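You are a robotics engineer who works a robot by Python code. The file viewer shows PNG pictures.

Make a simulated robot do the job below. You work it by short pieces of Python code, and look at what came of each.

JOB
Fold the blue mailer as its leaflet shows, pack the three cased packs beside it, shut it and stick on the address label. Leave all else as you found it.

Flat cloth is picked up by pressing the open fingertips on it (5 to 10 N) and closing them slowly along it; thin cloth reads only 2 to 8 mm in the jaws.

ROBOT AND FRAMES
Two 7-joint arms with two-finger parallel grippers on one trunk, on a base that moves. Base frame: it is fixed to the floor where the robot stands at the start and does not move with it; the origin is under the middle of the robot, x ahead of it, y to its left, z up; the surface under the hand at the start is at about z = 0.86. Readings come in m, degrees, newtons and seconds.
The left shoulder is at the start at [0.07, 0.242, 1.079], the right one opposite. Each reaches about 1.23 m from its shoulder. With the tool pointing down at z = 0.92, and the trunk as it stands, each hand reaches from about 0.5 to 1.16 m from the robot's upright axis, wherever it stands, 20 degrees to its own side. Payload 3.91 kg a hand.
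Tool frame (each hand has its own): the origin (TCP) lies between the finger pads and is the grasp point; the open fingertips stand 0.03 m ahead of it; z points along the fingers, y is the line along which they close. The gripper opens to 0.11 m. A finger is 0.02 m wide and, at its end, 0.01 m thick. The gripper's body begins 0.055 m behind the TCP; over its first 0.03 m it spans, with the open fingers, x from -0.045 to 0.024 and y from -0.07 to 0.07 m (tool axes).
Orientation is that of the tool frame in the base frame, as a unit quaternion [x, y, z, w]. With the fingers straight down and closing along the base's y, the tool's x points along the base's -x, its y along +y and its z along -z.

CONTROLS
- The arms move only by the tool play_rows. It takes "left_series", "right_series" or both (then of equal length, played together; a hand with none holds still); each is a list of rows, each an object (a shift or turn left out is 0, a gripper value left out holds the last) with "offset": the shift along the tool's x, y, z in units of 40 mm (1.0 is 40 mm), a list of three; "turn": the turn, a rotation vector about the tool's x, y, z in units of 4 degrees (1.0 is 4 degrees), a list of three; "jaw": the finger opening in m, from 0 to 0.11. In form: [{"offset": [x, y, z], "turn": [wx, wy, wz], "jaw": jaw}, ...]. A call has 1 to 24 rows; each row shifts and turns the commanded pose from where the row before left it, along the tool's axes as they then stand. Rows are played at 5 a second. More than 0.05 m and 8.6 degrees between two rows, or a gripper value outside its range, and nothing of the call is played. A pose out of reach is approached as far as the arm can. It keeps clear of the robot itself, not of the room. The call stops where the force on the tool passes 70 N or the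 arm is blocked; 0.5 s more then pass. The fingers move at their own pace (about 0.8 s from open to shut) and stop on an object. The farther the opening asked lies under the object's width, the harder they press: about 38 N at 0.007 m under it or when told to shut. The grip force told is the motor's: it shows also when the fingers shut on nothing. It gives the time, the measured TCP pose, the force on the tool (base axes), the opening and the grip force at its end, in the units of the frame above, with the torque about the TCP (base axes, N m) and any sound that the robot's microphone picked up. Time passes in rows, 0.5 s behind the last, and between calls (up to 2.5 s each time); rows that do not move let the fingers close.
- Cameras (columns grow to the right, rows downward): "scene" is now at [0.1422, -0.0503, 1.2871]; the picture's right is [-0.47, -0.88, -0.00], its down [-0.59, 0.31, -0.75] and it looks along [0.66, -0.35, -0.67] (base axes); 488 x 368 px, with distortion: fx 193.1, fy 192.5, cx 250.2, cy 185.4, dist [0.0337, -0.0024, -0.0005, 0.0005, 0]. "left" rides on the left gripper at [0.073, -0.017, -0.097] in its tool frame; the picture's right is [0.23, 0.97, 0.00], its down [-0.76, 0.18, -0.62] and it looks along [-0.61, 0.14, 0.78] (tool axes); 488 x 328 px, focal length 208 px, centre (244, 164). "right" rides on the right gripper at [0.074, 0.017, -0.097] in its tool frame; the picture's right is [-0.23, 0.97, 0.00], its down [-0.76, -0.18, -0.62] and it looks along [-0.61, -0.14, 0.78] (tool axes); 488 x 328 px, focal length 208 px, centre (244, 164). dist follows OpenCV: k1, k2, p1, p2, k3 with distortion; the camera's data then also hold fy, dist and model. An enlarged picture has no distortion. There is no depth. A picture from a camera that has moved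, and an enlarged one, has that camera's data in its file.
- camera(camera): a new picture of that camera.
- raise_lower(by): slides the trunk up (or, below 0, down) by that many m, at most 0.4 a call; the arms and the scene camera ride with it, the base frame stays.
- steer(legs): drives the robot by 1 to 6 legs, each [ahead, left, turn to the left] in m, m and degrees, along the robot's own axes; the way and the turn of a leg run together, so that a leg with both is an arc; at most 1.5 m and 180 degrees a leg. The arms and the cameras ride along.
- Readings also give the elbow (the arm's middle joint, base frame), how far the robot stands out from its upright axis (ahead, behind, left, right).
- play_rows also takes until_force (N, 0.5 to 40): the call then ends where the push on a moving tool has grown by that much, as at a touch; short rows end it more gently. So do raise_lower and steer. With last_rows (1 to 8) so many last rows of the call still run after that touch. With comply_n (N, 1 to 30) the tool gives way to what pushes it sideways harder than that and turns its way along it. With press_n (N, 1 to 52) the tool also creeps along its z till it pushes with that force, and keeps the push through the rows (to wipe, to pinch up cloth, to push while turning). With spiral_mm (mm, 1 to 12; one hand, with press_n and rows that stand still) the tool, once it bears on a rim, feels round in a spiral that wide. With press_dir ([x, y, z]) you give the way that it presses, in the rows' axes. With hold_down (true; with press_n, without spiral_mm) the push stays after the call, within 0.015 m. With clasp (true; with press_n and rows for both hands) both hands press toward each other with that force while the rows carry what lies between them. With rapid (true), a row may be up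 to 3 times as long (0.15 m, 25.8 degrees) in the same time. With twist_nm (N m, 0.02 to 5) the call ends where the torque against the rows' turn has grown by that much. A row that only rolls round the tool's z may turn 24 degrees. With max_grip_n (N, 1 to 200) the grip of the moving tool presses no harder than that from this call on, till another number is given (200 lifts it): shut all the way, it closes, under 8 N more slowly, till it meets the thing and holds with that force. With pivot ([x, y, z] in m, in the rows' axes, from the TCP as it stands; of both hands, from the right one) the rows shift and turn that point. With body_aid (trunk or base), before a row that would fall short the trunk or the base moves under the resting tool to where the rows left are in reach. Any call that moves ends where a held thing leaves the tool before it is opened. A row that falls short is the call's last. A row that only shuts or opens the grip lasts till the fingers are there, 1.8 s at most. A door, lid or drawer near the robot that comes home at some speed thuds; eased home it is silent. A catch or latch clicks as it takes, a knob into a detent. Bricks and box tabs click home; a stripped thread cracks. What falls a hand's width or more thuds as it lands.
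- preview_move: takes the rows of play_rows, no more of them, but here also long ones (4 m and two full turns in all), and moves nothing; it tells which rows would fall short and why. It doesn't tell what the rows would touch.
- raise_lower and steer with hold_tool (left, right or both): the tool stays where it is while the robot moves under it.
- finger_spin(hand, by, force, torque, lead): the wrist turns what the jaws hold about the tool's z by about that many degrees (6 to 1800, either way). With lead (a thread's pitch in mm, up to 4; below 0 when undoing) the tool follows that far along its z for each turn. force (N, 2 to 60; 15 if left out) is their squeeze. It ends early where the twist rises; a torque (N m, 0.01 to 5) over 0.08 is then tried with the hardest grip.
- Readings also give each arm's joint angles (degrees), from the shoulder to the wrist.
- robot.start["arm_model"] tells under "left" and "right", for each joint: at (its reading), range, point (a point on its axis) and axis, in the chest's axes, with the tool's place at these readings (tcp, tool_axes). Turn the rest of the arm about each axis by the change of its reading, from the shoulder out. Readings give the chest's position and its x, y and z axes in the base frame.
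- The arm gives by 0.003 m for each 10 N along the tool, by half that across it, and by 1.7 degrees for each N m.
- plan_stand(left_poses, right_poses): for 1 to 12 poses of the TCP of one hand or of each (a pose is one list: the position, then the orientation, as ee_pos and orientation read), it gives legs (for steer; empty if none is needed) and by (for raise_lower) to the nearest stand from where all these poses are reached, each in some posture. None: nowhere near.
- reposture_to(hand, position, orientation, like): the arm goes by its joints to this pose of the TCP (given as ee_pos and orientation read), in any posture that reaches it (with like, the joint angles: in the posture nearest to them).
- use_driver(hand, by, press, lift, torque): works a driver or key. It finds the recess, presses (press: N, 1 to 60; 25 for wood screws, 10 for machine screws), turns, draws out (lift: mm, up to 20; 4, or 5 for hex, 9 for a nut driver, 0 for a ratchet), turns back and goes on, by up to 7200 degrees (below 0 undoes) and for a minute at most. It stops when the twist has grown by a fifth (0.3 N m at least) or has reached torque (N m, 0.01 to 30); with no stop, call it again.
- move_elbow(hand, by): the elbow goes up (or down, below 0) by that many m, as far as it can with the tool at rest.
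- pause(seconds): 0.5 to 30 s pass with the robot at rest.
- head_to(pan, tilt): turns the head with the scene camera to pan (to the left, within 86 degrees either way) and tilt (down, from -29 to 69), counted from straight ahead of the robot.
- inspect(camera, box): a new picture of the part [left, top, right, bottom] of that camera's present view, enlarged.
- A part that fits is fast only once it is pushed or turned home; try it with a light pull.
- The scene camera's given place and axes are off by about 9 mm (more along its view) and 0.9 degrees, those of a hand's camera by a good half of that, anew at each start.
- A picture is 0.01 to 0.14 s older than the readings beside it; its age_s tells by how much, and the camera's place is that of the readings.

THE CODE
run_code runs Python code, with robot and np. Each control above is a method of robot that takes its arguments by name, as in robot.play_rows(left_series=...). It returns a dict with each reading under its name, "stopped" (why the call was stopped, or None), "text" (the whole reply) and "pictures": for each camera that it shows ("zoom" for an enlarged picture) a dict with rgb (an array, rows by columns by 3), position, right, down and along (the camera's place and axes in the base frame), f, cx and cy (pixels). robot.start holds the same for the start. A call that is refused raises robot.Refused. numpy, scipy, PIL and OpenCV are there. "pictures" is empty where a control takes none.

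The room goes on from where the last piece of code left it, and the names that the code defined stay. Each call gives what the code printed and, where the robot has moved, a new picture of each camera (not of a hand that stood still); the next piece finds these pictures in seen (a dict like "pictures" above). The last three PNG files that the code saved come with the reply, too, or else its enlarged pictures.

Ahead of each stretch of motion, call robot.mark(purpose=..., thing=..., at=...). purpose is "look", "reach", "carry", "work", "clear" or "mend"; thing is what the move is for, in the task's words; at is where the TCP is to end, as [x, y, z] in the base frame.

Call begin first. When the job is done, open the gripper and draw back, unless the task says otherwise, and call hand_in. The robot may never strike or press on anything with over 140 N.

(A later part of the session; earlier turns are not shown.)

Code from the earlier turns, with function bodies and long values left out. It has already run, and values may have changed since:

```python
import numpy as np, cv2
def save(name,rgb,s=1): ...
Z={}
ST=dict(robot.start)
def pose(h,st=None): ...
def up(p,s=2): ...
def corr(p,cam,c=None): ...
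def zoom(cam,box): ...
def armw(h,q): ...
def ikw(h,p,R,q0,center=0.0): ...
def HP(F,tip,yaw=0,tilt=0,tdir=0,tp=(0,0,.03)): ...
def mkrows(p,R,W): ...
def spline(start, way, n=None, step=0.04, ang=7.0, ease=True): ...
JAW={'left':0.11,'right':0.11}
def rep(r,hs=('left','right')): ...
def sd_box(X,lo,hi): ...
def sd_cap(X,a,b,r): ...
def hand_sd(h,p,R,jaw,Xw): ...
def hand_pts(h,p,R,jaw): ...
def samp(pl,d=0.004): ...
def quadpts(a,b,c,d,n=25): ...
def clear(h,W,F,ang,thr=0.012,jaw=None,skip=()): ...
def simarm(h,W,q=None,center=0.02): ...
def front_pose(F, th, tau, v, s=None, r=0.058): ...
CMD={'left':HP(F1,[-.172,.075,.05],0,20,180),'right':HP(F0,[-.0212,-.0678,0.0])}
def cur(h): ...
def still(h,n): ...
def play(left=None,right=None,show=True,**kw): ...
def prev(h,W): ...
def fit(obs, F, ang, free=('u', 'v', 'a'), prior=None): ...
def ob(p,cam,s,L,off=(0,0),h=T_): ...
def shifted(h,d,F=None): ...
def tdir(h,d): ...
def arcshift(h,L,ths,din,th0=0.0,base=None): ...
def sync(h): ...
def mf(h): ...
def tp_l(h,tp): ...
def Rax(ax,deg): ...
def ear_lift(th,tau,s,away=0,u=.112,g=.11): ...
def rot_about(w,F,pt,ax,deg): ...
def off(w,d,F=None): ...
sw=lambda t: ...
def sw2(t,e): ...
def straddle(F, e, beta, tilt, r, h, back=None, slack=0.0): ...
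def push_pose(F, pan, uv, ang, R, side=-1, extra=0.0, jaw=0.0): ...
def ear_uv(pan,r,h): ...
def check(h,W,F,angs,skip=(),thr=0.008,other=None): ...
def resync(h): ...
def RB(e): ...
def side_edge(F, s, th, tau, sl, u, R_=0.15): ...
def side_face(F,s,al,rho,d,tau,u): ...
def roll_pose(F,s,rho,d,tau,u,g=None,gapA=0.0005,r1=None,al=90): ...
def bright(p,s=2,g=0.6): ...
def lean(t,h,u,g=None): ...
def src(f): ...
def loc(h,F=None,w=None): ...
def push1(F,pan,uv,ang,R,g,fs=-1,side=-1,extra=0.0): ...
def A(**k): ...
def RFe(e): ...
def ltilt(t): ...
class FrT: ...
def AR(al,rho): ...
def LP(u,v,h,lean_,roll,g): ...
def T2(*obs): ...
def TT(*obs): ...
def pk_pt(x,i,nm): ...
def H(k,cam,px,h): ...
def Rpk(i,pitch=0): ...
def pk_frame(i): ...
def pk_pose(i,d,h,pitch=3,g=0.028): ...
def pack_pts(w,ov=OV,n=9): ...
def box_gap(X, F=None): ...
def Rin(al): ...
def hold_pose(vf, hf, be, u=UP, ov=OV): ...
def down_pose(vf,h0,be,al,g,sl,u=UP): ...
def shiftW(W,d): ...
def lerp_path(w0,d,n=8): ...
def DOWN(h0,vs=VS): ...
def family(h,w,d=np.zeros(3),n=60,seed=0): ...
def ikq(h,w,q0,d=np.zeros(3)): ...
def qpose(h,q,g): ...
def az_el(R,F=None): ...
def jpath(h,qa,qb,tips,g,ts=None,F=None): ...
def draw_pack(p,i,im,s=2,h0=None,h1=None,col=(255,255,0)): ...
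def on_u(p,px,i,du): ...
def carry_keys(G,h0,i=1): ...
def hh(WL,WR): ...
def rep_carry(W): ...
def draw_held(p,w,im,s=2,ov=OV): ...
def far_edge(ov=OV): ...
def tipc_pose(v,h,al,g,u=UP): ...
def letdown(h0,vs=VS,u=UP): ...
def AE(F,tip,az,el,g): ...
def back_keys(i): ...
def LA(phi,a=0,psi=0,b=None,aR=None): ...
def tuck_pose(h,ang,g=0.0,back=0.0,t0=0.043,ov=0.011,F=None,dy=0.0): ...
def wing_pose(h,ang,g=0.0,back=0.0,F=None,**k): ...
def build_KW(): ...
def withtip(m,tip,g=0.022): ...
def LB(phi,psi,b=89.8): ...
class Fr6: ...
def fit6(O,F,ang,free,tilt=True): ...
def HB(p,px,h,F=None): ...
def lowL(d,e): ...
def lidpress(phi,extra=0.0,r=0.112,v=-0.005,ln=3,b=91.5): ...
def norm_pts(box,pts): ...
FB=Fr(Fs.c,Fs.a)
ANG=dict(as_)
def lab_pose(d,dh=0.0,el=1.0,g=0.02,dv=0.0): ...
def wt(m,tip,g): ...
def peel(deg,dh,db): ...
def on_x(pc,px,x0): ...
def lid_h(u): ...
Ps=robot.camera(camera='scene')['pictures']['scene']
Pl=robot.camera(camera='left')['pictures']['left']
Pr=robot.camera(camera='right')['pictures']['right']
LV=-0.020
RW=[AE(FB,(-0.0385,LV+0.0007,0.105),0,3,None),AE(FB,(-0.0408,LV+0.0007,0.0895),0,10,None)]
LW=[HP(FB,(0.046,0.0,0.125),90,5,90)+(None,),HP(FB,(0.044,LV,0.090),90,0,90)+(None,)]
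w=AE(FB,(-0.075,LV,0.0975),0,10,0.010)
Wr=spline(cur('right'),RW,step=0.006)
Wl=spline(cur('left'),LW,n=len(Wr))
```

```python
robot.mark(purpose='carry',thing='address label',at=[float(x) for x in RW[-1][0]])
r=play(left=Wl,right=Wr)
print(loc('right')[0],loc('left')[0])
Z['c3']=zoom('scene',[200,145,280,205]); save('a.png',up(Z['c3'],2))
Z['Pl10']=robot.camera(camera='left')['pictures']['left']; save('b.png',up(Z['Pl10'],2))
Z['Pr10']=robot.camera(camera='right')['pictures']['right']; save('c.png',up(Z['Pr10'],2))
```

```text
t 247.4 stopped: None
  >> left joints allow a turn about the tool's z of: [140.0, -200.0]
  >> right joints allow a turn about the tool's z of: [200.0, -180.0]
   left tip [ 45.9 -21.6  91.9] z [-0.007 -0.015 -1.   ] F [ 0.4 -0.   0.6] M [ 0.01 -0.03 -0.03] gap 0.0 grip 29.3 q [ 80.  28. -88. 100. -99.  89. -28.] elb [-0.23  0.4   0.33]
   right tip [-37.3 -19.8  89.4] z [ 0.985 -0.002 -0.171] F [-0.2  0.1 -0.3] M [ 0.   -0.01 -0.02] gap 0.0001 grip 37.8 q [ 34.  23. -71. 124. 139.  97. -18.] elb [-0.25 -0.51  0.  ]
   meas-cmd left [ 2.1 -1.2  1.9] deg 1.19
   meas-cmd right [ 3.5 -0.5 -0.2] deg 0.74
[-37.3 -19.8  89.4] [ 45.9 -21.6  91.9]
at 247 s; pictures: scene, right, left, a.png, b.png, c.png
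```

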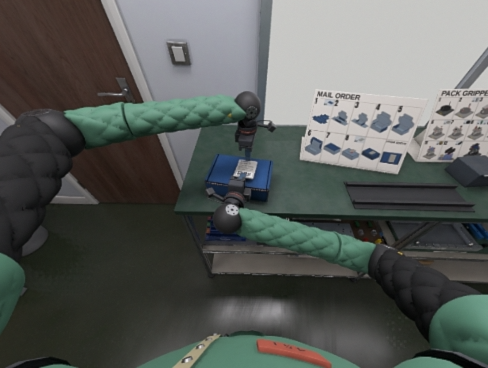

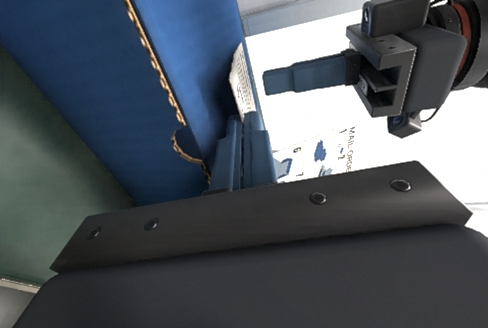

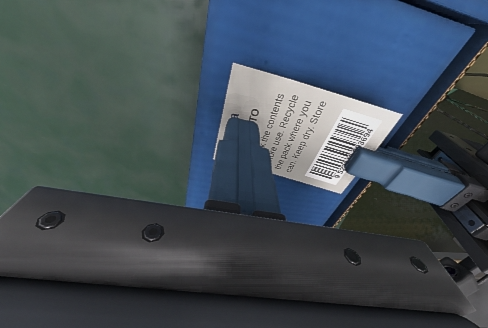

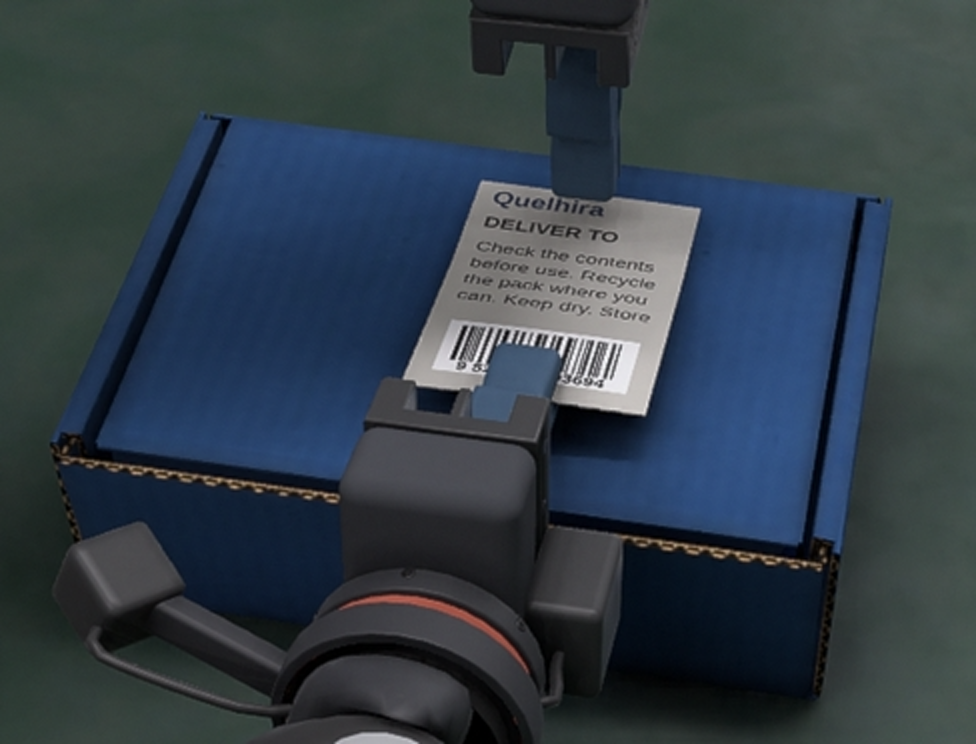

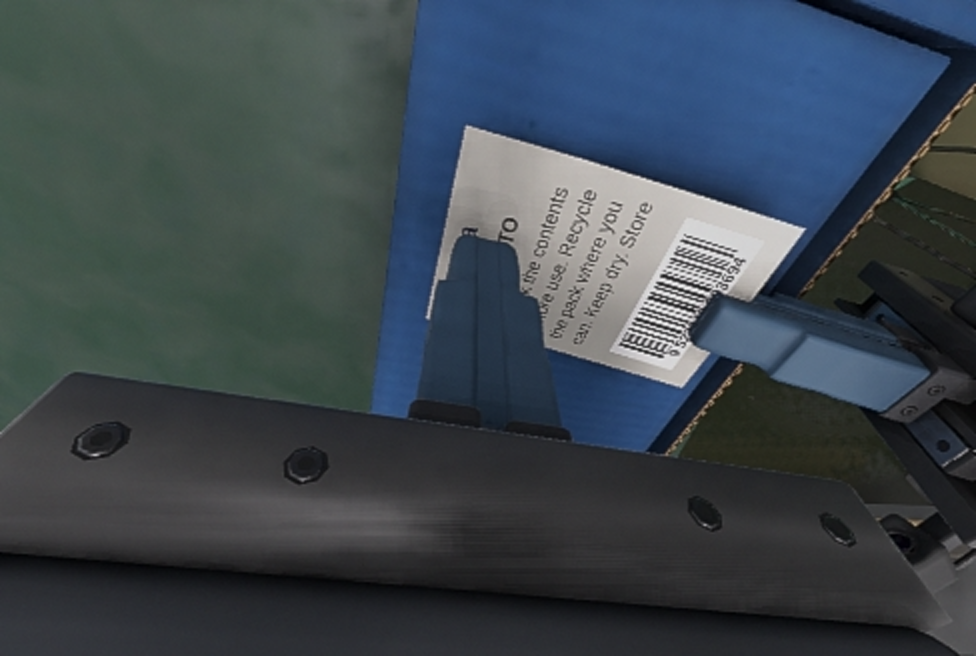

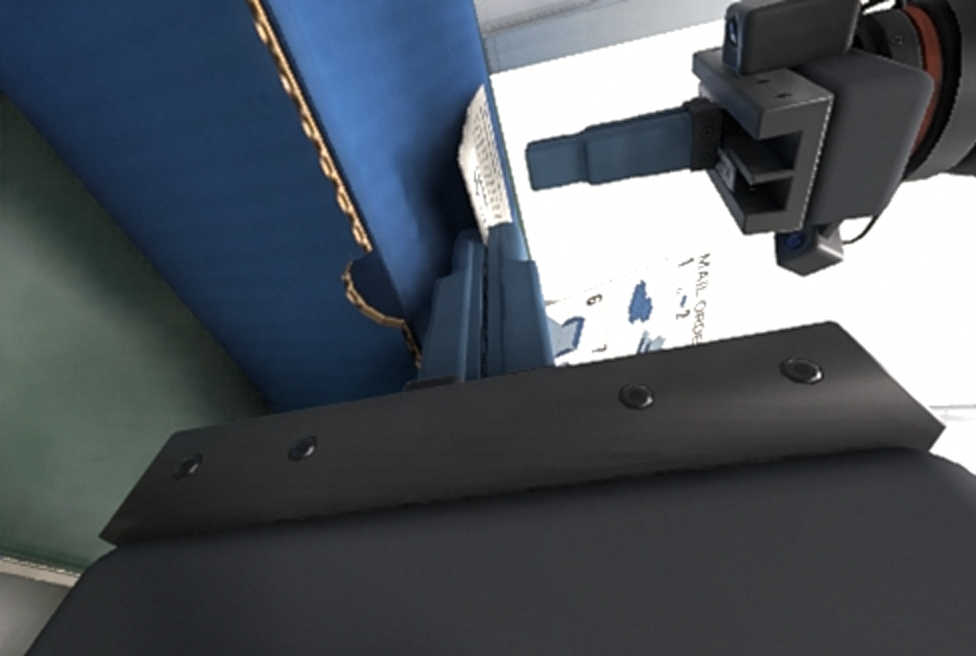

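```python
for n,(a,b) in dict(fl=((481,181),(426,318)),fr=((701,208),(466,125)),nr=((646,415),(805,228))).items():
    X,res=TT(('c3','scene',a),('Pl10','left',b)); print(n,(FB.l(X)*1e3).round(1),res)
pc=corr(Z['c3'],'scene'); pl=corr(Z['Pl10'],'left')
for n,px,h in (('fl',(481,181),.0755),('fr',(701,208),.0755),('lid fl',(231,118),.076),('lid fr',(858,198),.076),('lid nl',(97,445),.072),('lid nr',(802,543),.072)):
    print(n,HB(pc,px,h,FB))
for n,px,h in (('fl',(426,318),.0755),('fr',(466,125),.0755),('lid far',(417,2),.076),('lid far',(372,410),.076),('lid nr',(950,60),.072)):
    print(n,HB(pl,px,h,FB))
```

```text
fl [61.3 17.6 73.5] [array([1.5, 1.6]), array([-0.9,  1.5])]
fr [ 60.8 -59.3  74.9] [array([2.8, 0.9]), array([-0.9,  3.5])]
nr [-52.2 -59.2  90.4] [array([2.7, 0.8]), array([-1.6,  2.5])]
fl [59.8 17.7 75.5]
fr [ 60.4 -58.4  75.5]
lid fl [ 75.3 110.8  76. ]
lid fr [  75.  -110.2   76. ]
lid nl [-79.2 108.9  72. ]
lid nr [ -78.  -110.5   72. ]
fl [61.2 15.2 75.5]
fr [ 60.8 -60.5  75.5]
lid far [ 79.6 -86.4  76. ]
lid far [78.2 76.8 76. ]
lid nr [ -74.4 -111.5   72. ]
at 247 s; pictures: none, as the robot has not moved
```

```python
sync('right'); sync('left')
pr,Rr=CMD['right']; pl_,Rl=CMD['left']
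def sh(h,d): return (CMD[h][0]+FB.R@np.array(d,float),CMD[h][1],None)
Wr=[sh('right',(-0.0016,0.0002,0)),sh('right',(-0.0033,0.0005,0))]
Wl=[sh('left',d) for d in ((-0.001,0.0008,-0.004),(-0.002,0.0015,-0.009),(-0.002,0.0015,-0.013),(-0.002,0.0015,-0.0155),(-0.002,0.0015,-0.017),(-0.002,0.0015,-0.0185),(-0.002,0.0015,-0.020),(-0.002,0.0015,-0.021),(-0.002,0.0015,-0.022))]
robot.mark(purpose='work',thing='address label',at=[float(x) for x in Wl[-1][0]])
r=play(left=Wl,right=Wr,until_force=8)
Z['c4']=zoom('scene',[200,145,280,205]); save('a.png',up(Z['c4'],2))
Z['Pl11']=robot.camera(camera='left')['pictures']['left']; save('b.png',up(Z['Pl11'],2))
```

```text
t 249.8 stopped: stopped in row 9 (left hand): the force on the tool changed by as much as was asked; the commanded pose now lies on the row's line, as far along as the tool got
  >> left joints allow a turn about the tool's z of: [140.0, -210.0]
  >> right joints allow a turn about the tool's z of: [200.0, -180.0]
  >> stopped in row 9 (left hand): the force on the tool changed by as much as was asked; the commanded pose now lies on the row's line, as far along as the tool got
   left tip [ 43.4 -19.6  76.2] z [-0.007 -0.015 -1.   ] F [-0.8 -0.7  2.1] M [ 0.01 -0.   -0.01] gap 0.0 grip 30.1 q [  78.   28.  -88.  100. -100.   88.  -28.] elb [-0.23  0.4   0.32]
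   right tip [-42.3 -19.9  88.9] z [ 0.985 -0.002 -0.171] F [ 1.2 -1.  -0.9] M [ 0.01  0.04 -0.03] gap 0.0001 grip 38.4 q [ 33.  23. -71. 124. 139.  97. -18.] elb [-0.26 -0.51  0.  ]
   meas-cmd left [-0.1 -0.1  0.8] deg 1.19
   meas-cmd right [0. 0. 0.] deg 0.74
at 250 s; pictures: scene, left, a.png, b.png
```

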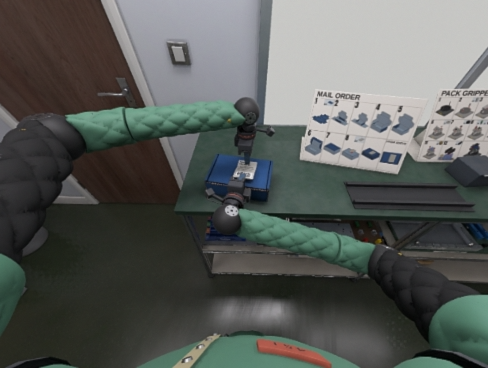

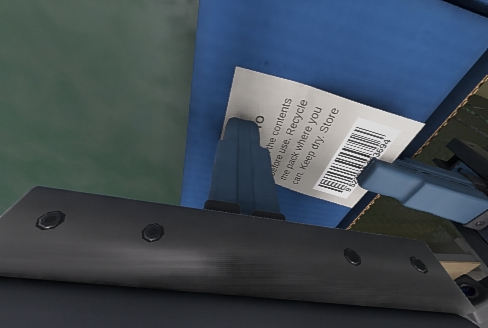

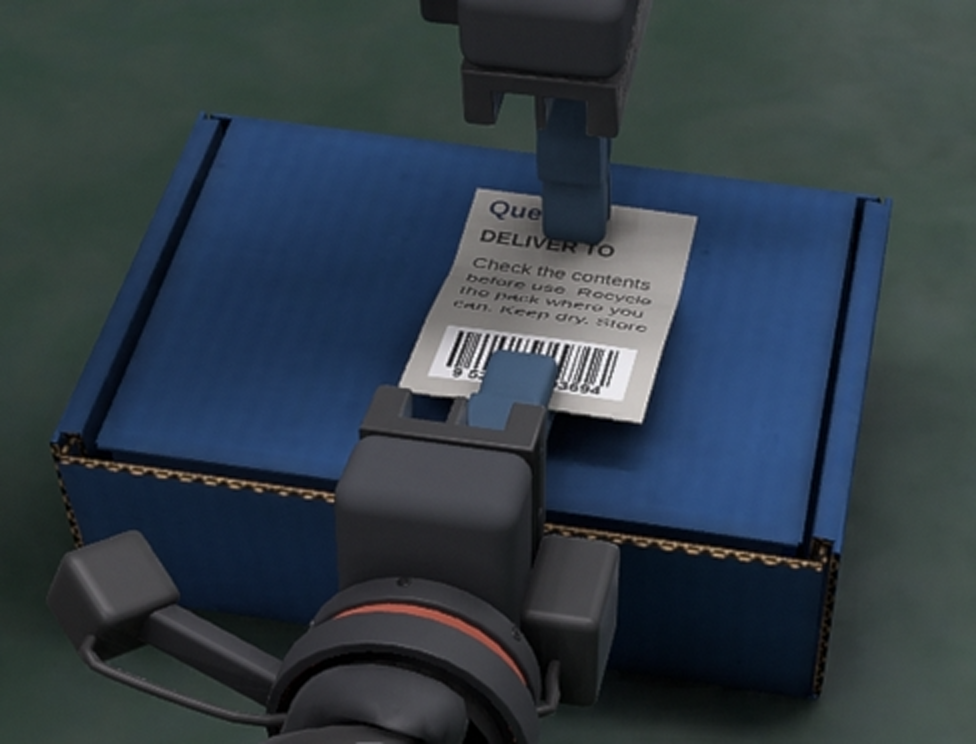

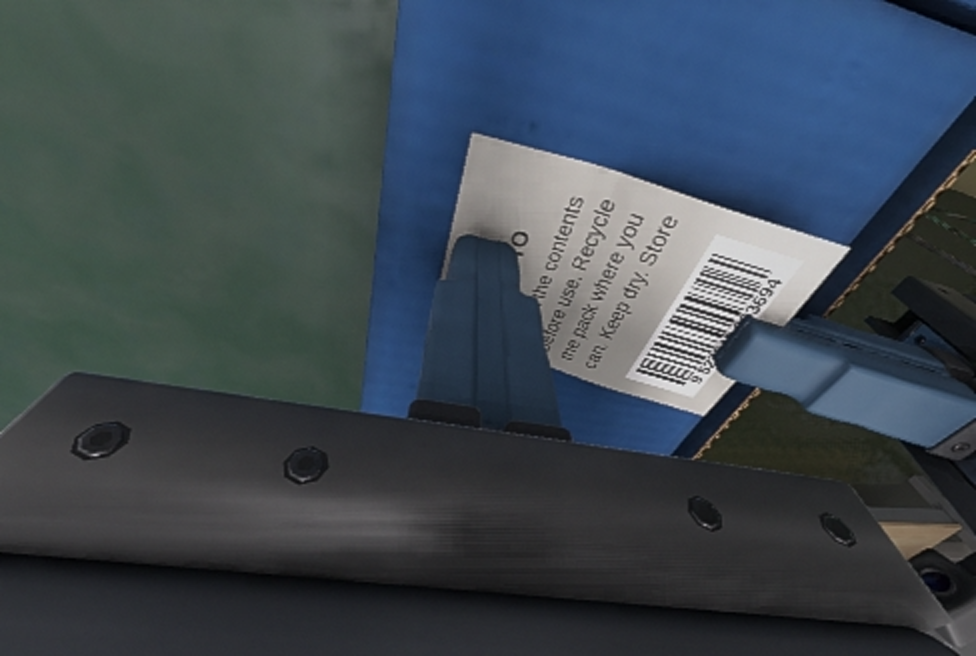

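```python
pc=corr(Z['c4'],'scene')
for n,px,h in (('fl',(477,188),.0755),('fr',(698,216),.0755)): print(n,HB(pc,px,h,FB))
Wr=[sh('right',(0,0,0.001))[:2]+(0.004,),sh('right',(0,0,0.0025))[:2]+(0.009,),sh('right',(0,0,0.003))[:2]+(0.009,),sh('right',(-0.003,0,0.0035))[:2]+(0.009,),
    sh('right',(-0.010,0,0.0045))[:2]+(0.009,),sh('right',(-0.020,0,0.006))[:2]+(0.009,),sh('right',(-0.034,0,0.0085))[:2]+(0.009,),sh('right',(-0.046,0,0.011))[:2]+(0.009,)]
Wl=[sh('left',(0,0,-0.0015)),sh('left',(0,0,-0.0027))]
for w in Wr[2::2]+Wr[-1:]: print(clear('right',w,FB,ANG,thr=0.008))
prev('right',Wr)
robot.mark(purpose='clear',thing='address label',at=[float(x) for x in Wr[-1][0]])
r=play(left=Wl,right=Wr)
Z['c5']=zoom('scene',[200,145,280,205]); save('a.png',up(Z['c5'],2))
Z['Pl12']=robot.camera(camera='left')['pictures']['left']; save('b.png',up(Z['Pl12'],2))
Z['Pr12']=robot.camera(camera='right')['pictures']['right']; save('c.png',up(Z['Pr12'],2))
```

```text
fl [56.1 18.3 75.5]
fr [ 56.3 -58.   75.5]
{'f-:front': 6.2, 'f-:lid': 7.3}
{'f-:front': 6.0}
{}
{}
right preview: every row is in reach
t 251.8 stopped: None
  >> left joints allow a turn about the tool's z of: [140.0, -210.0]
  >> right joints allow a turn about the tool's z of: [200.0, -170.0]
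   left tip [ 43.6 -19.6  76. ] z [-0.004 -0.014 -1.   ] F [-1.8  0.3  9. ] M [ 0.08  0.01 -0.01] gap 0.0 grip 29.8 q [  78.   28.  -88.  100. -100.   88.  -28.] elb [-0.23  0.4   0.32]
   right tip [-88.2 -19.7 100.4] z [ 0.985 -0.002 -0.174] F [ 0.2 -1.   0.6] M [0.02 0.01 0.01] gap 0.0098 grip 0.1 q [ 29.  21. -70. 128. 134.  99. -22.] elb [-0.28 -0.49 -0.02]
   meas-cmd left [-0.  -0.2  3.3] deg 1.19
   meas-cmd right [0.1 0.2 0.6] deg 0.77
at 252 s; pictures: scene, right, a.png, b.png, c.png
```

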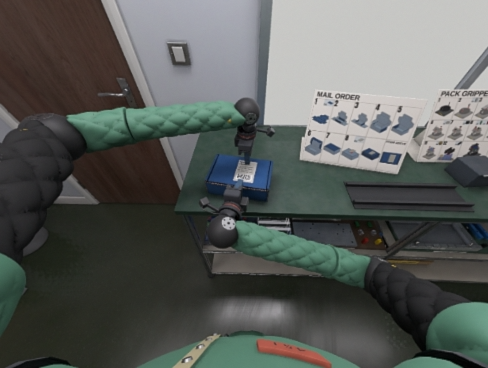

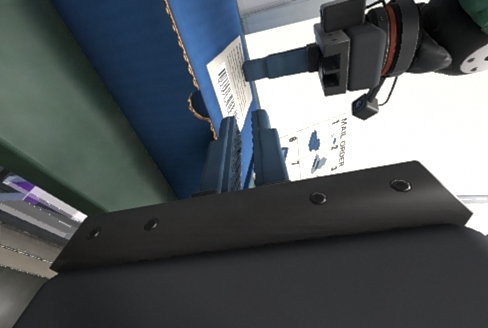

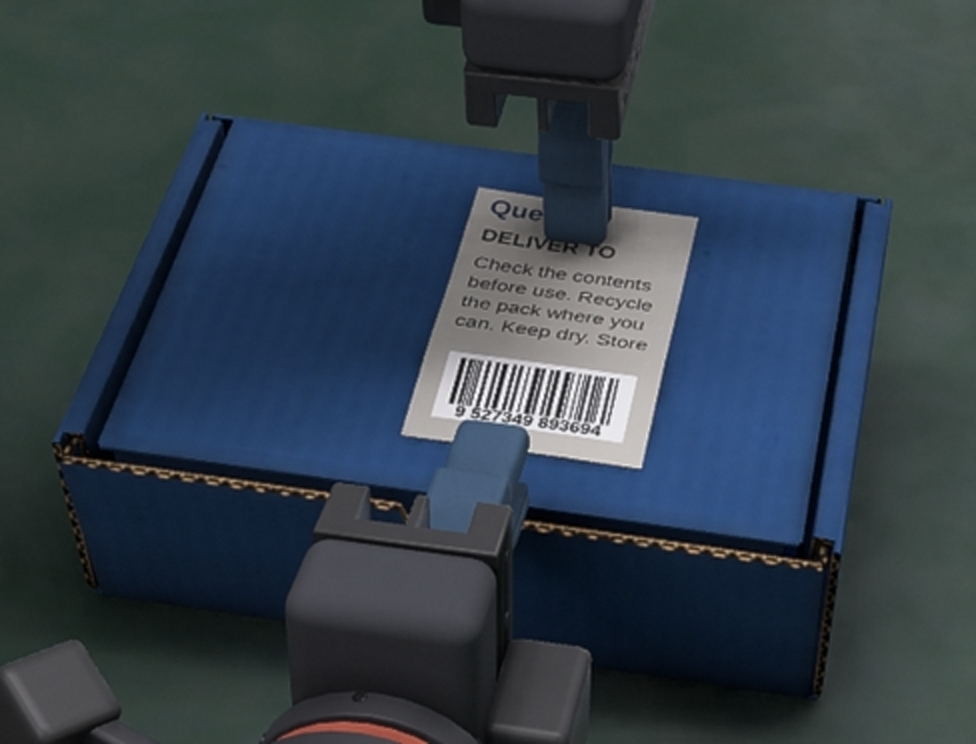

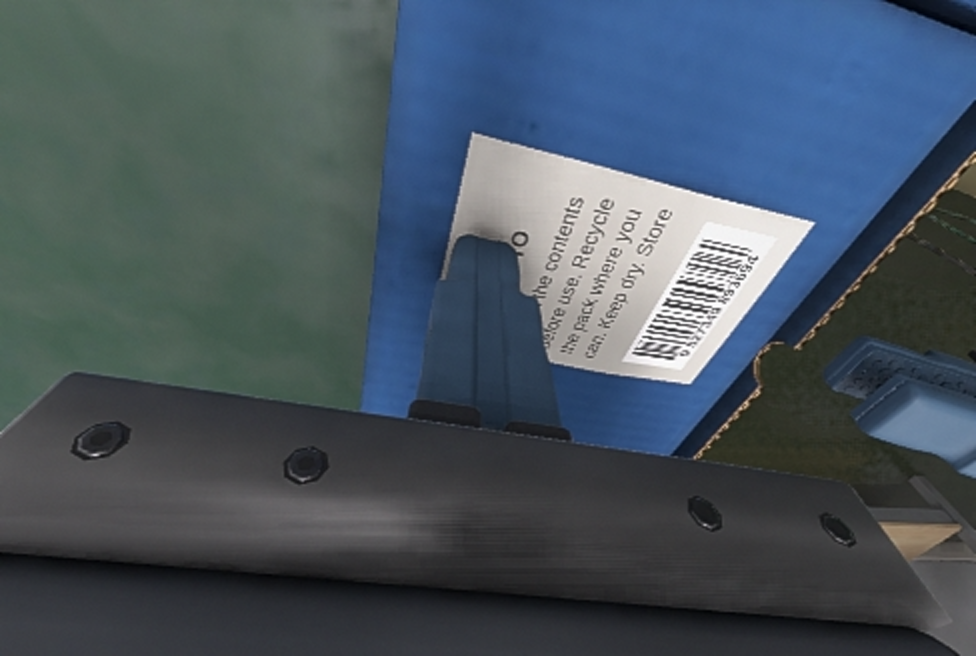

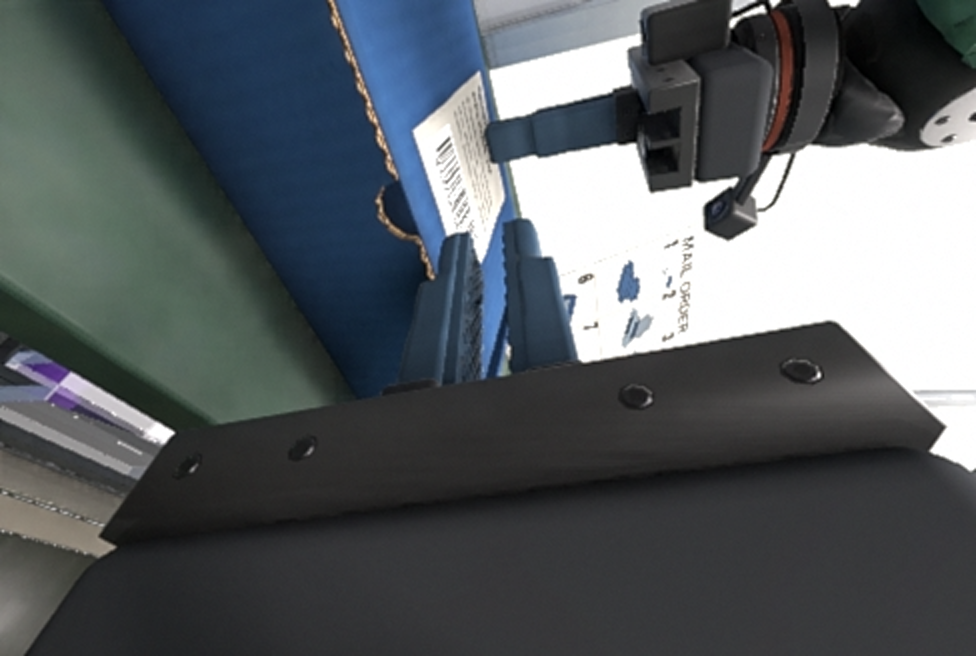

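```python
Rl=CMD['left'][1]
off=FB.l(CMD['left'][0]+Rl[:,2]*0.03)-loc('left')[0]/1e3; print(off)
def LP(u,h,v=LV): return (FB.w((u,v,h))-Rl[:,2]*0.03,Rl,None)
hs=lambda u: 0.0761+0.025*(u-0.0436)
print(hh(LP(-0.040,0.071)[:2]+(0.0,),cur('right')[:2]+(0.01,)))
u0=0.0436
robot.mark(purpose='work',thing='address label',at=[float(x) for x in LP(-0.038,hs(-0.038))[0]])
for u in (0.018,-0.008,-0.038):
    W=[LP(u0,hs(u0)+0.004),LP((u0+2*u)/3,hs(u)+0.007),LP(u,hs(u)+0.003),LP(u,hs(u)-0.0012),LP(u,hs(u)-0.0037)]
    r=play(left=W); u0=u
    if r['stopped'] or abs(ST['left_contact_force'][2])>20: break
Z['c6']=zoom('scene',[200,145,280,205]); save('a.png',up(Z['c6'],2))
Z['Pr13']=robot.camera(camera='right')['pictures']['right']; save('c.png',up(Z['Pr13'],2))
```

```text
[ 0.00013077  0.00055786 -0.00329497]
36
t 253.1 stopped: None
  >> left joints allow a turn about the tool's z of: [140.0, -210.0]
   left tip [ 18.9 -20.8  75.6] z [-0.005 -0.016 -1.   ] F [0.2 0.6 5.8] M [ 0.11 -0.02  0.01] gap 0.0 grip 29.1 q [  78.   29.  -88.  104. -101.   88.  -25.] elb [-0.24  0.41  0.32]
   meas-cmd left [ 1.1 -0.3  3.8] deg 1.27
t 254.4 stopped: None
  >> left joints allow a turn about the tool's z of: [150.0, -200.0]
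   left tip [ -7.5 -22.1  73.5] z [-0.005 -0.016 -1.   ] F [0.7 0.9 7. ] M [ 0.07 -0.06  0.01] gap 0.0 grip 29.6 q [  78.   30.  -88.  108. -102.   88.  -23.] elb [-0.25  0.42  0.32]
   meas-cmd left [ 0.7 -1.6  2.4] deg 1.27
t 255.7 stopped: None
  >> left joints allow a turn about the tool's z of: [150.0, -200.0]
   left tip [-36.6 -20.9  72.7] z [-0.005 -0.016 -1.   ] F [ 0.7 -0.7  2.9] M [-0.03 -0.07  0.03] gap 0.0 grip 30.0 q [  77.   32.  -88.  112. -102.   88.  -20.] elb [-0.26  0.43  0.31]
   meas-cmd left [ 1.6 -0.5  2.3] deg 1.11
at 256 s; pictures: scene, left, a.png, c.png
```

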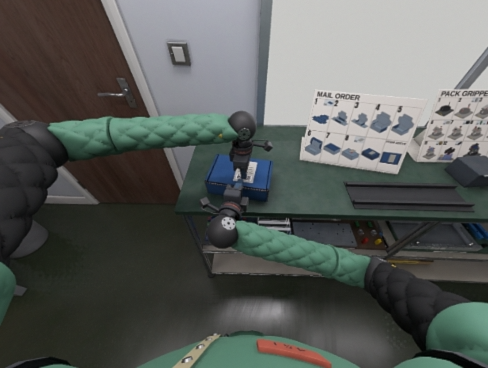

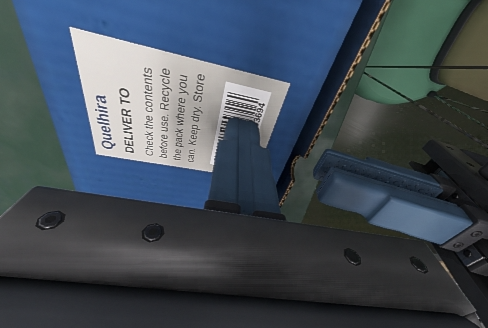

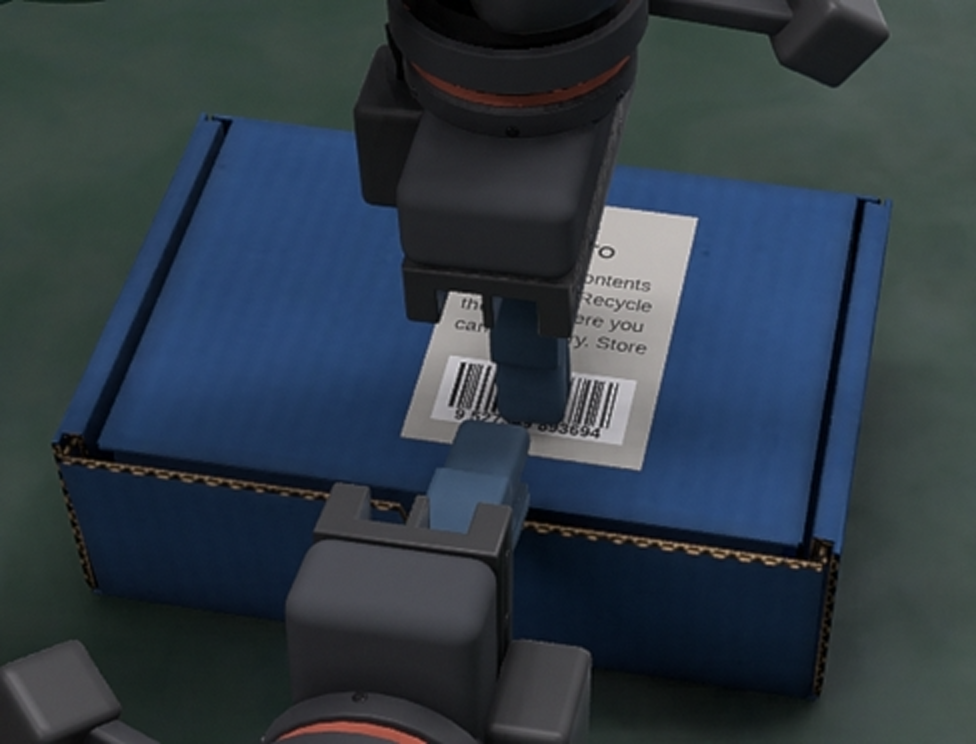

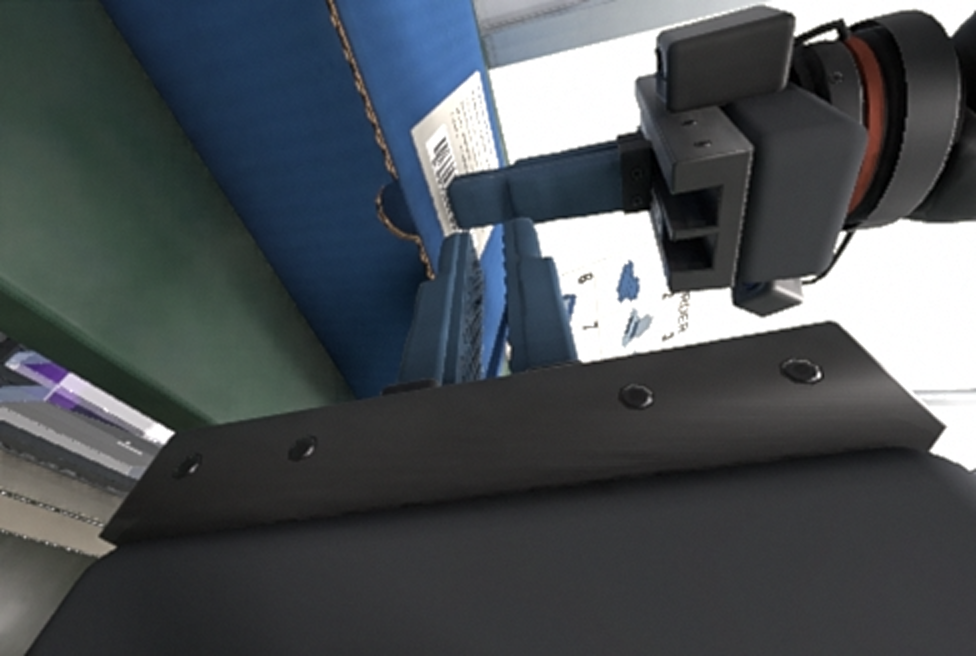

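```python
W=[sh('left',(0,0,-0.0015)),sh('left',(0,0,-0.0028)),sh('left',(0,0,-0.0028)),sh('left',(0,0,-0.0028)),sh('left',(0.004,0,-0.0027)),sh('left',(0.011,0,-0.0025)),sh('left',(0.018,0,-0.0023))]
robot.mark(purpose='work',thing='address label',at=[float(x) for x in LP(0.044,hs(0.044))[0]])
r=play(left=W,press_n=10)
Z['c7']=zoom('scene',[200,145,280,205]); save('a.png',up(Z['c7'],2))
Z['Pr14']=robot.camera(camera='right')['pictures']['right']; save('c.png',up(Z['Pr14'],2))
```

```text
t 257.6 stopped: None
  >> left joints allow a turn about the tool's z of: [150.0, -200.0]
   left tip [-20.1 -19.   72.4] z [-0.007 -0.015 -1.   ] F [-4.3  0.   9.5] M [0.04 0.1  0.05] gap 0.0 grip 29.7 q [  77.   31.  -88.  109. -102.   88.  -22.] elb [-0.25  0.42  0.32]
   meas-cmd left [0.1 1.5 2.9] deg 1.19
at 258 s; pictures: scene, left, a.png, c.png
```

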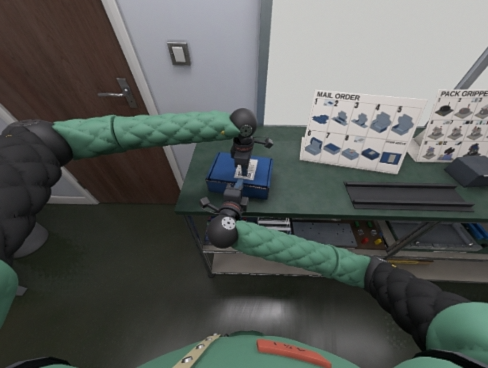

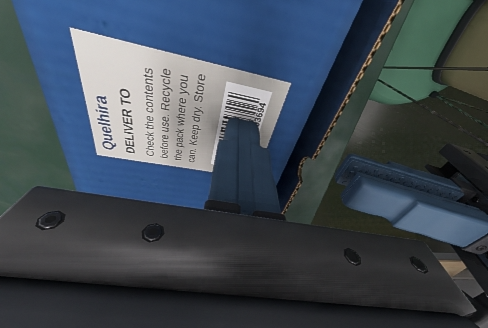

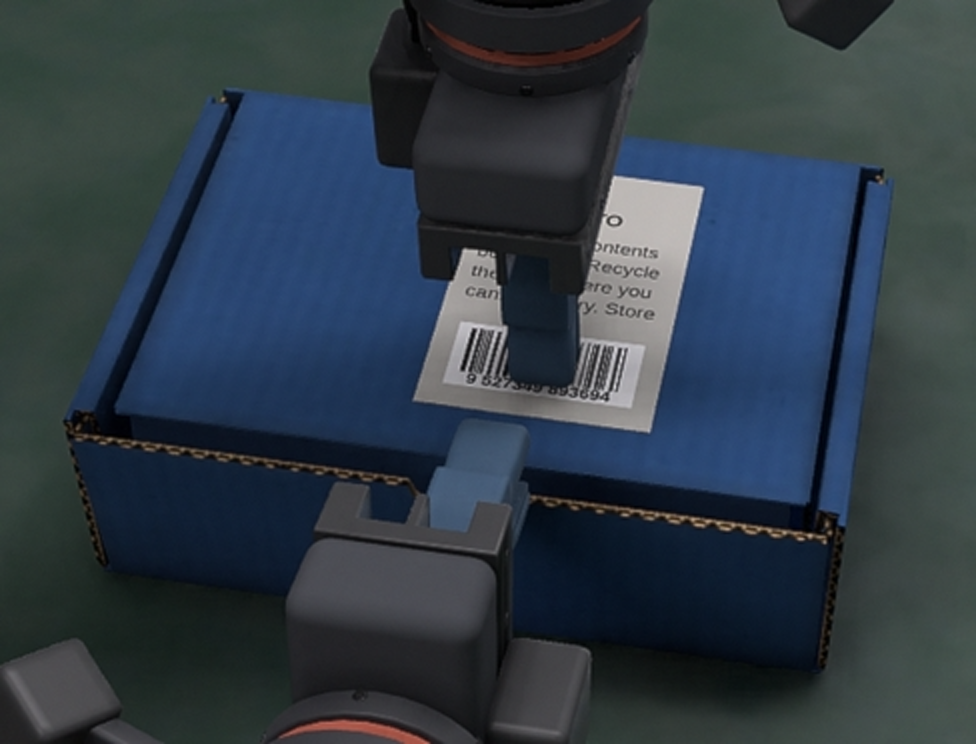

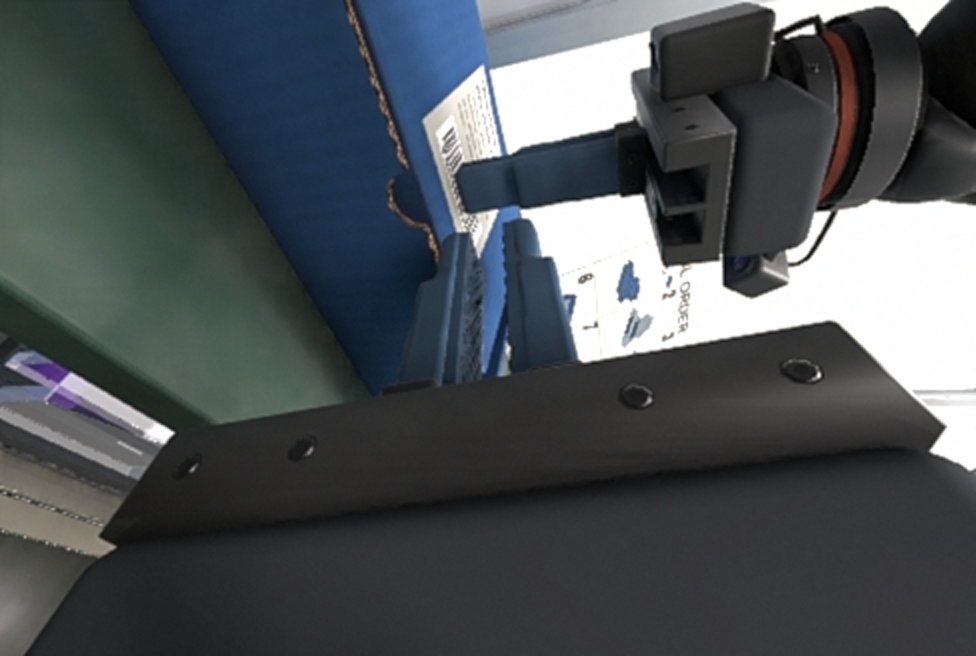

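```python
p6=corr(Z['c6'],'scene'); p7=corr(Z['c7'],'scene')
for n,a,b,h in (('bot L',(97,596),(106,570),0),('bot R',(820,697),(822,671),0),('lid nl',(99,446),(116,413),.071),('lid nr',(802,544),(809,503),.071),
              ('lid fl',(231,118),(245,91),.076),('lid fr',(858,198),(863,167),.076),('side fl',(206,116),(211,98),.076),('side fr',(892,201),(893,181),.076),
              ('side nl',(51,445),(64,421),.076),('side nr',(842,555),(845,527),.076),('lab nl',(401,436),(413,401),.072),('lab nr',(642,470),(651,432),.072),('lab fr',(699,217),(704,186),.0755)):
    A=HB(p6,a,h,FB); B=HB(p7,b,h,FB); print(n,A,B,(B-A).round(1))
```

```text
bot L [-83.  119.6   0. ] [-72.1 120.6   0. ] [10.9  1.   0. ]
bot R [ -79.8 -121.7    0. ] [ -69.6 -120.9    0. ] [10.2  0.8  0. ]
lid nl [-78.6 109.1  71. ] [-64.5 108.7  71. ] [14.1 -0.4  0. ]
lid nr [ -77.5 -110.5   71. ] [ -61.2 -110.4   71. ] [16.3  0.1  0. ]
lid fl [ 75.9 111.4  76. ] [ 91.  111.1  76. ] [15.1 -0.3  0. ]
lid fr [  75.6 -110.1   76. ] [  91.8 -109.8   76. ] [16.2  0.3  0. ]
side fl [ 75.2 120.3  76. ] [ 85.  121.8  76. ] [9.8 1.5 0. ]
side fr [  76.3 -121.7   76. ] [  86.5 -120.8   76. ] [10.2  0.9  0. ]
side nl [-85.2 121.5  76. ] [-75.2 121.2  76. ] [10.  -0.3  0. ]
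side nr [ -83.8 -122.9   76. ] [ -73.1 -122.4   76. ] [10.7  0.5  0. ]
lab nl [-57.8  17.9  72. ] [-42.8  18.   72. ] [15.   0.1  0. ]
lab nr [-57.8 -58.3  72. ] [-41.9 -58.2  72. ] [15.9  0.1  0. ]
lab fr [ 56.3 -58.2  75.5] [ 72.1 -57.2  75.5] [15.8  1.   0. ]
at 258 s; pictures: none, as the robot has not moved
```

```python
W=[sh('left',(-0.002,0,0)),sh('left',(-0.0045,0,0)),sh('left',(-0.0065,0,0))]
robot.mark(purpose='mend',thing='lid of the mailer',at=[float(x) for x in W[-1][0]])
r=play(left=W,press_n=10)
Z['c8']=zoom('scene',[200,145,280,205]); save('a.png',up(Z['c8'],2))
Z['Pr15']=robot.camera(camera='right')['pictures']['right']; save('c.png',up(Z['Pr15'],2))
```

```text
t 258.7 stopped: None
  >> left joints allow a turn about the tool's z of: [150.0, -200.0]
   left tip [-24.3 -20.9  73.5] z [ 0.006 -0.013 -1.   ] F [5.3 1.  9.7] M [ 0.11 -0.21 -0.05] gap 0.0 grip 29.5 q [  77.   31.  -88.  110. -102.   88.  -21.] elb [-0.26  0.43  0.31]
   meas-cmd left [ 2.1 -0.5  2.9] deg 1.12
at 259 s; pictures: scene, left, a.png, c.png
```

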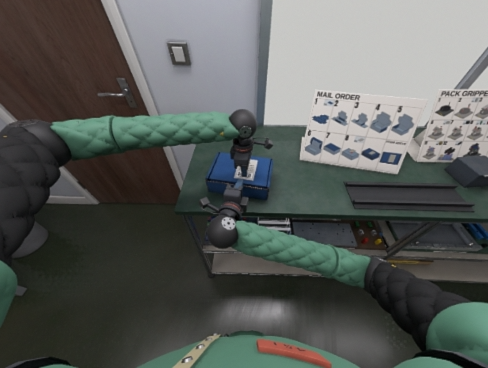

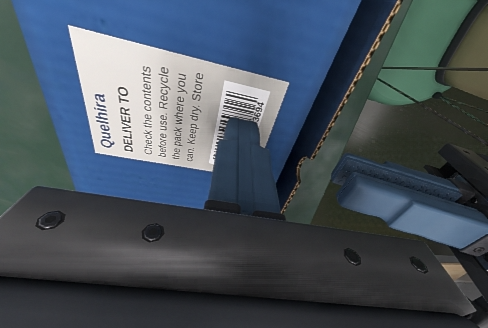

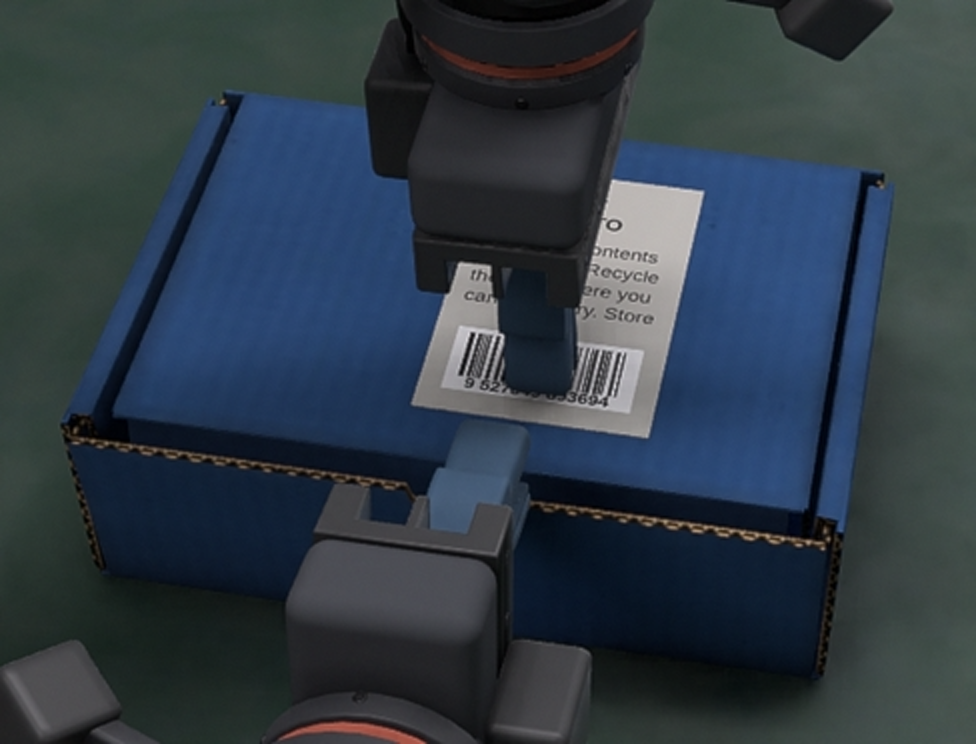

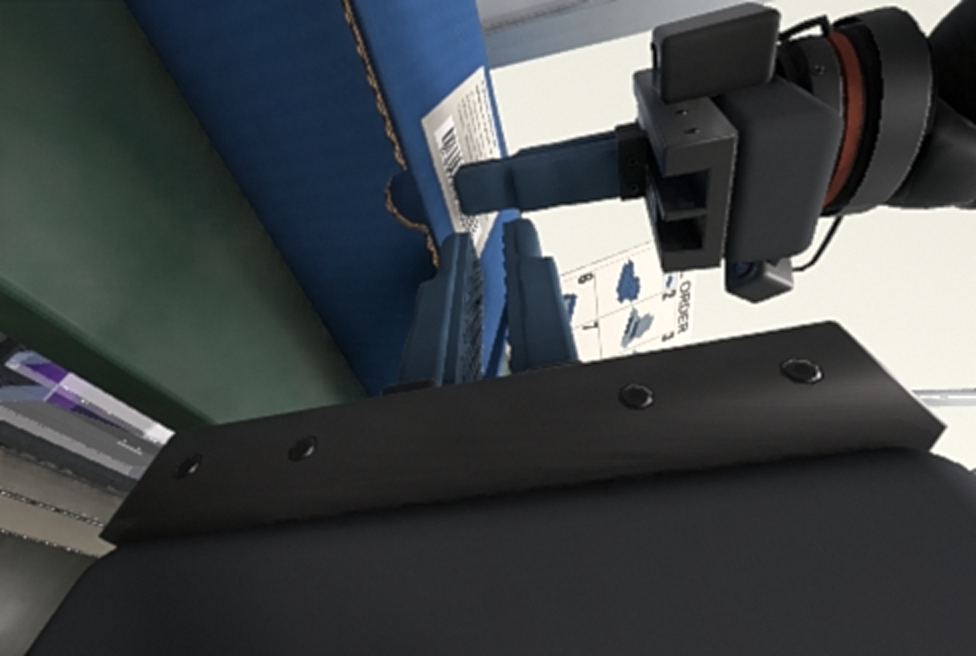

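```python
p8=corr(Z['c8'],'scene')
for n,a,b,h in (('bot L',(97,596),(105,573),0),('bot R',(820,697),(820,679),0),('lid nl',(99,446),(114,416),.071),('lid nr',(802,544),(808,511),.071),
              ('lid fl',(231,118),(243,93),.076),('lid fr',(858,198),(862,171),.076),('side fl',(206,116),(211,100),.076),('side fr',(892,201),(893,185),.076),
              ('side nl',(51,445),(63,424),.076),('side nr',(842,555),(844,534),.076),('front tl',(60,460),(72,438),.074),('front tr',(826,566),(828,545),.074)):
    A=HB(p6,a,h,FB); B=HB(p8,b,h,FB); print(n,A,B,(B-A).round(1))
ps=corr(seen['scene'],'scene')
for px in ((352,421),(600,432),(900,441)): print('table edge',HB(ps,px,0,FB))
print(ANG)
RA=[AE(FB,(-0.100,-0.023,0.085),0,17,0.004),AE(FB,(-0.094,-0.025,0.054),0,25,0.0)]
Wr=spline(cur('right'),RA,step=0.02); prev('right',Wr)
P=hand_pts(RA[-1][0],RA[-1][1],0.0) if hand_pts.__code__.co_argcount==3 else None
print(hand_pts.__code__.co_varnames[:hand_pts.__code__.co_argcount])
print(clear('right',RA[-1],FB,ANG,thr=0.03))
LA=[LP(0.05,0.092,-0.022),LP(0.108,0.088,-0.025),LP(0.110,0.062,-0.025)]
prev('left',spline(cur('left'),LA,step=0.03))
```

```text
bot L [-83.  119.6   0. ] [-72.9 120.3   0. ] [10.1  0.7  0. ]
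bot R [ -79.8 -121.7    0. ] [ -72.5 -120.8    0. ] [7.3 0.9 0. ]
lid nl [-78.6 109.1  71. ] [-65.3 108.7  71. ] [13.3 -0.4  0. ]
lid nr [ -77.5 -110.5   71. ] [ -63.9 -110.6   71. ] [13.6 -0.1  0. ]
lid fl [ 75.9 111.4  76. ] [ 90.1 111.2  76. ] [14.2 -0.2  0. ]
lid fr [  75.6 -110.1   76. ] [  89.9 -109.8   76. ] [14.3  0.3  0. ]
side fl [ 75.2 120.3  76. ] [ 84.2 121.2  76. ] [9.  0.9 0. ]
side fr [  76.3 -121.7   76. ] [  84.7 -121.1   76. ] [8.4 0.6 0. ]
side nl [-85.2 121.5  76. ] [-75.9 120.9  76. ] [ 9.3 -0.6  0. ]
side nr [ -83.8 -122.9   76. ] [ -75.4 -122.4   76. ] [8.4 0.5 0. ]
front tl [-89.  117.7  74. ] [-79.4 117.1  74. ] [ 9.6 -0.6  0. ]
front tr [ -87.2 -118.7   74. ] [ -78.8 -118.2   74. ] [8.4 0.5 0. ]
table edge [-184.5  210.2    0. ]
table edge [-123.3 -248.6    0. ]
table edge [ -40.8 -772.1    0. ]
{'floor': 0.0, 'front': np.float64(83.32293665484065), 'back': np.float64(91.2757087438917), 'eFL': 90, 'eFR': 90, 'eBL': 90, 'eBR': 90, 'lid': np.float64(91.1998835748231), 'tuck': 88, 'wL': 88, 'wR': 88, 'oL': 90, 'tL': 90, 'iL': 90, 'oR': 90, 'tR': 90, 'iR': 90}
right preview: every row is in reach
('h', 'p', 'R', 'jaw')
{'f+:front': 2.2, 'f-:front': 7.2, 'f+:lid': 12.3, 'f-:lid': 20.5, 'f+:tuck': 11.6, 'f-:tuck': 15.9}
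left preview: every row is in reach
at 259 s; pictures: scene
```

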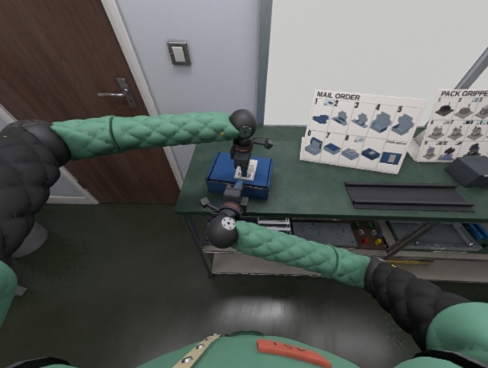

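```python
robot.mark(purpose='work',thing='address label',at=[float(x) for x in LP(0.033,0.075)[0]])
u0=FB.l(CMD['left'][0]+CMD['left'][1][:,2]*0.03)[0]+0.001
for u,hh_ in ((0.007,0.0738),(0.033,0.0750)):
    W=[LP(u0,hh_+0.004),LP((u0+2*u)/3,hh_+0.008),LP(u,hh_+0.004),LP(u,hh_-0.001),LP(u,hh_-0.0052),LP(u,hh_-0.0052)]
    r=play(left=W); u0=u
    if r['stopped'] or abs(ST['left_contact_force'][2])>22: break
Z['c9']=zoom('scene',[200,145,280,205]); save('a.png',up(Z['c9'],2))
```

```text
t 260.1 stopped: None
  >> left joints allow a turn about the tool's z of: [140.0, -210.0]
   left tip [  6.4 -19.8  73.6] z [-0.003 -0.017 -1.   ] F [-3.   0.2 17.8] M [0.16 0.05 0.03] gap 0.0 grip 29.1 q [  77.   30.  -88.  106. -102.   88.  -24.] elb [-0.24  0.42  0.32]
   meas-cmd left [-0.5  0.7  5. ] deg 1.29
t 261.3 stopped: None
  >> left joints allow a turn about the tool's z of: [140.0, -210.0]
   left tip [ 32.6 -20.7  74.3] z [-0.004 -0.014 -1.   ] F [-0.2  0.6 13.8] M [0.12 0.02 0.01] gap 0.0 grip 29.4 q [  78.   28.  -88.  102. -101.   88.  -27.] elb [-0.24  0.41  0.32]
   meas-cmd left [-0.2 -0.2  4.5] deg 1.12
at 261 s; pictures: scene, left, a.png
```

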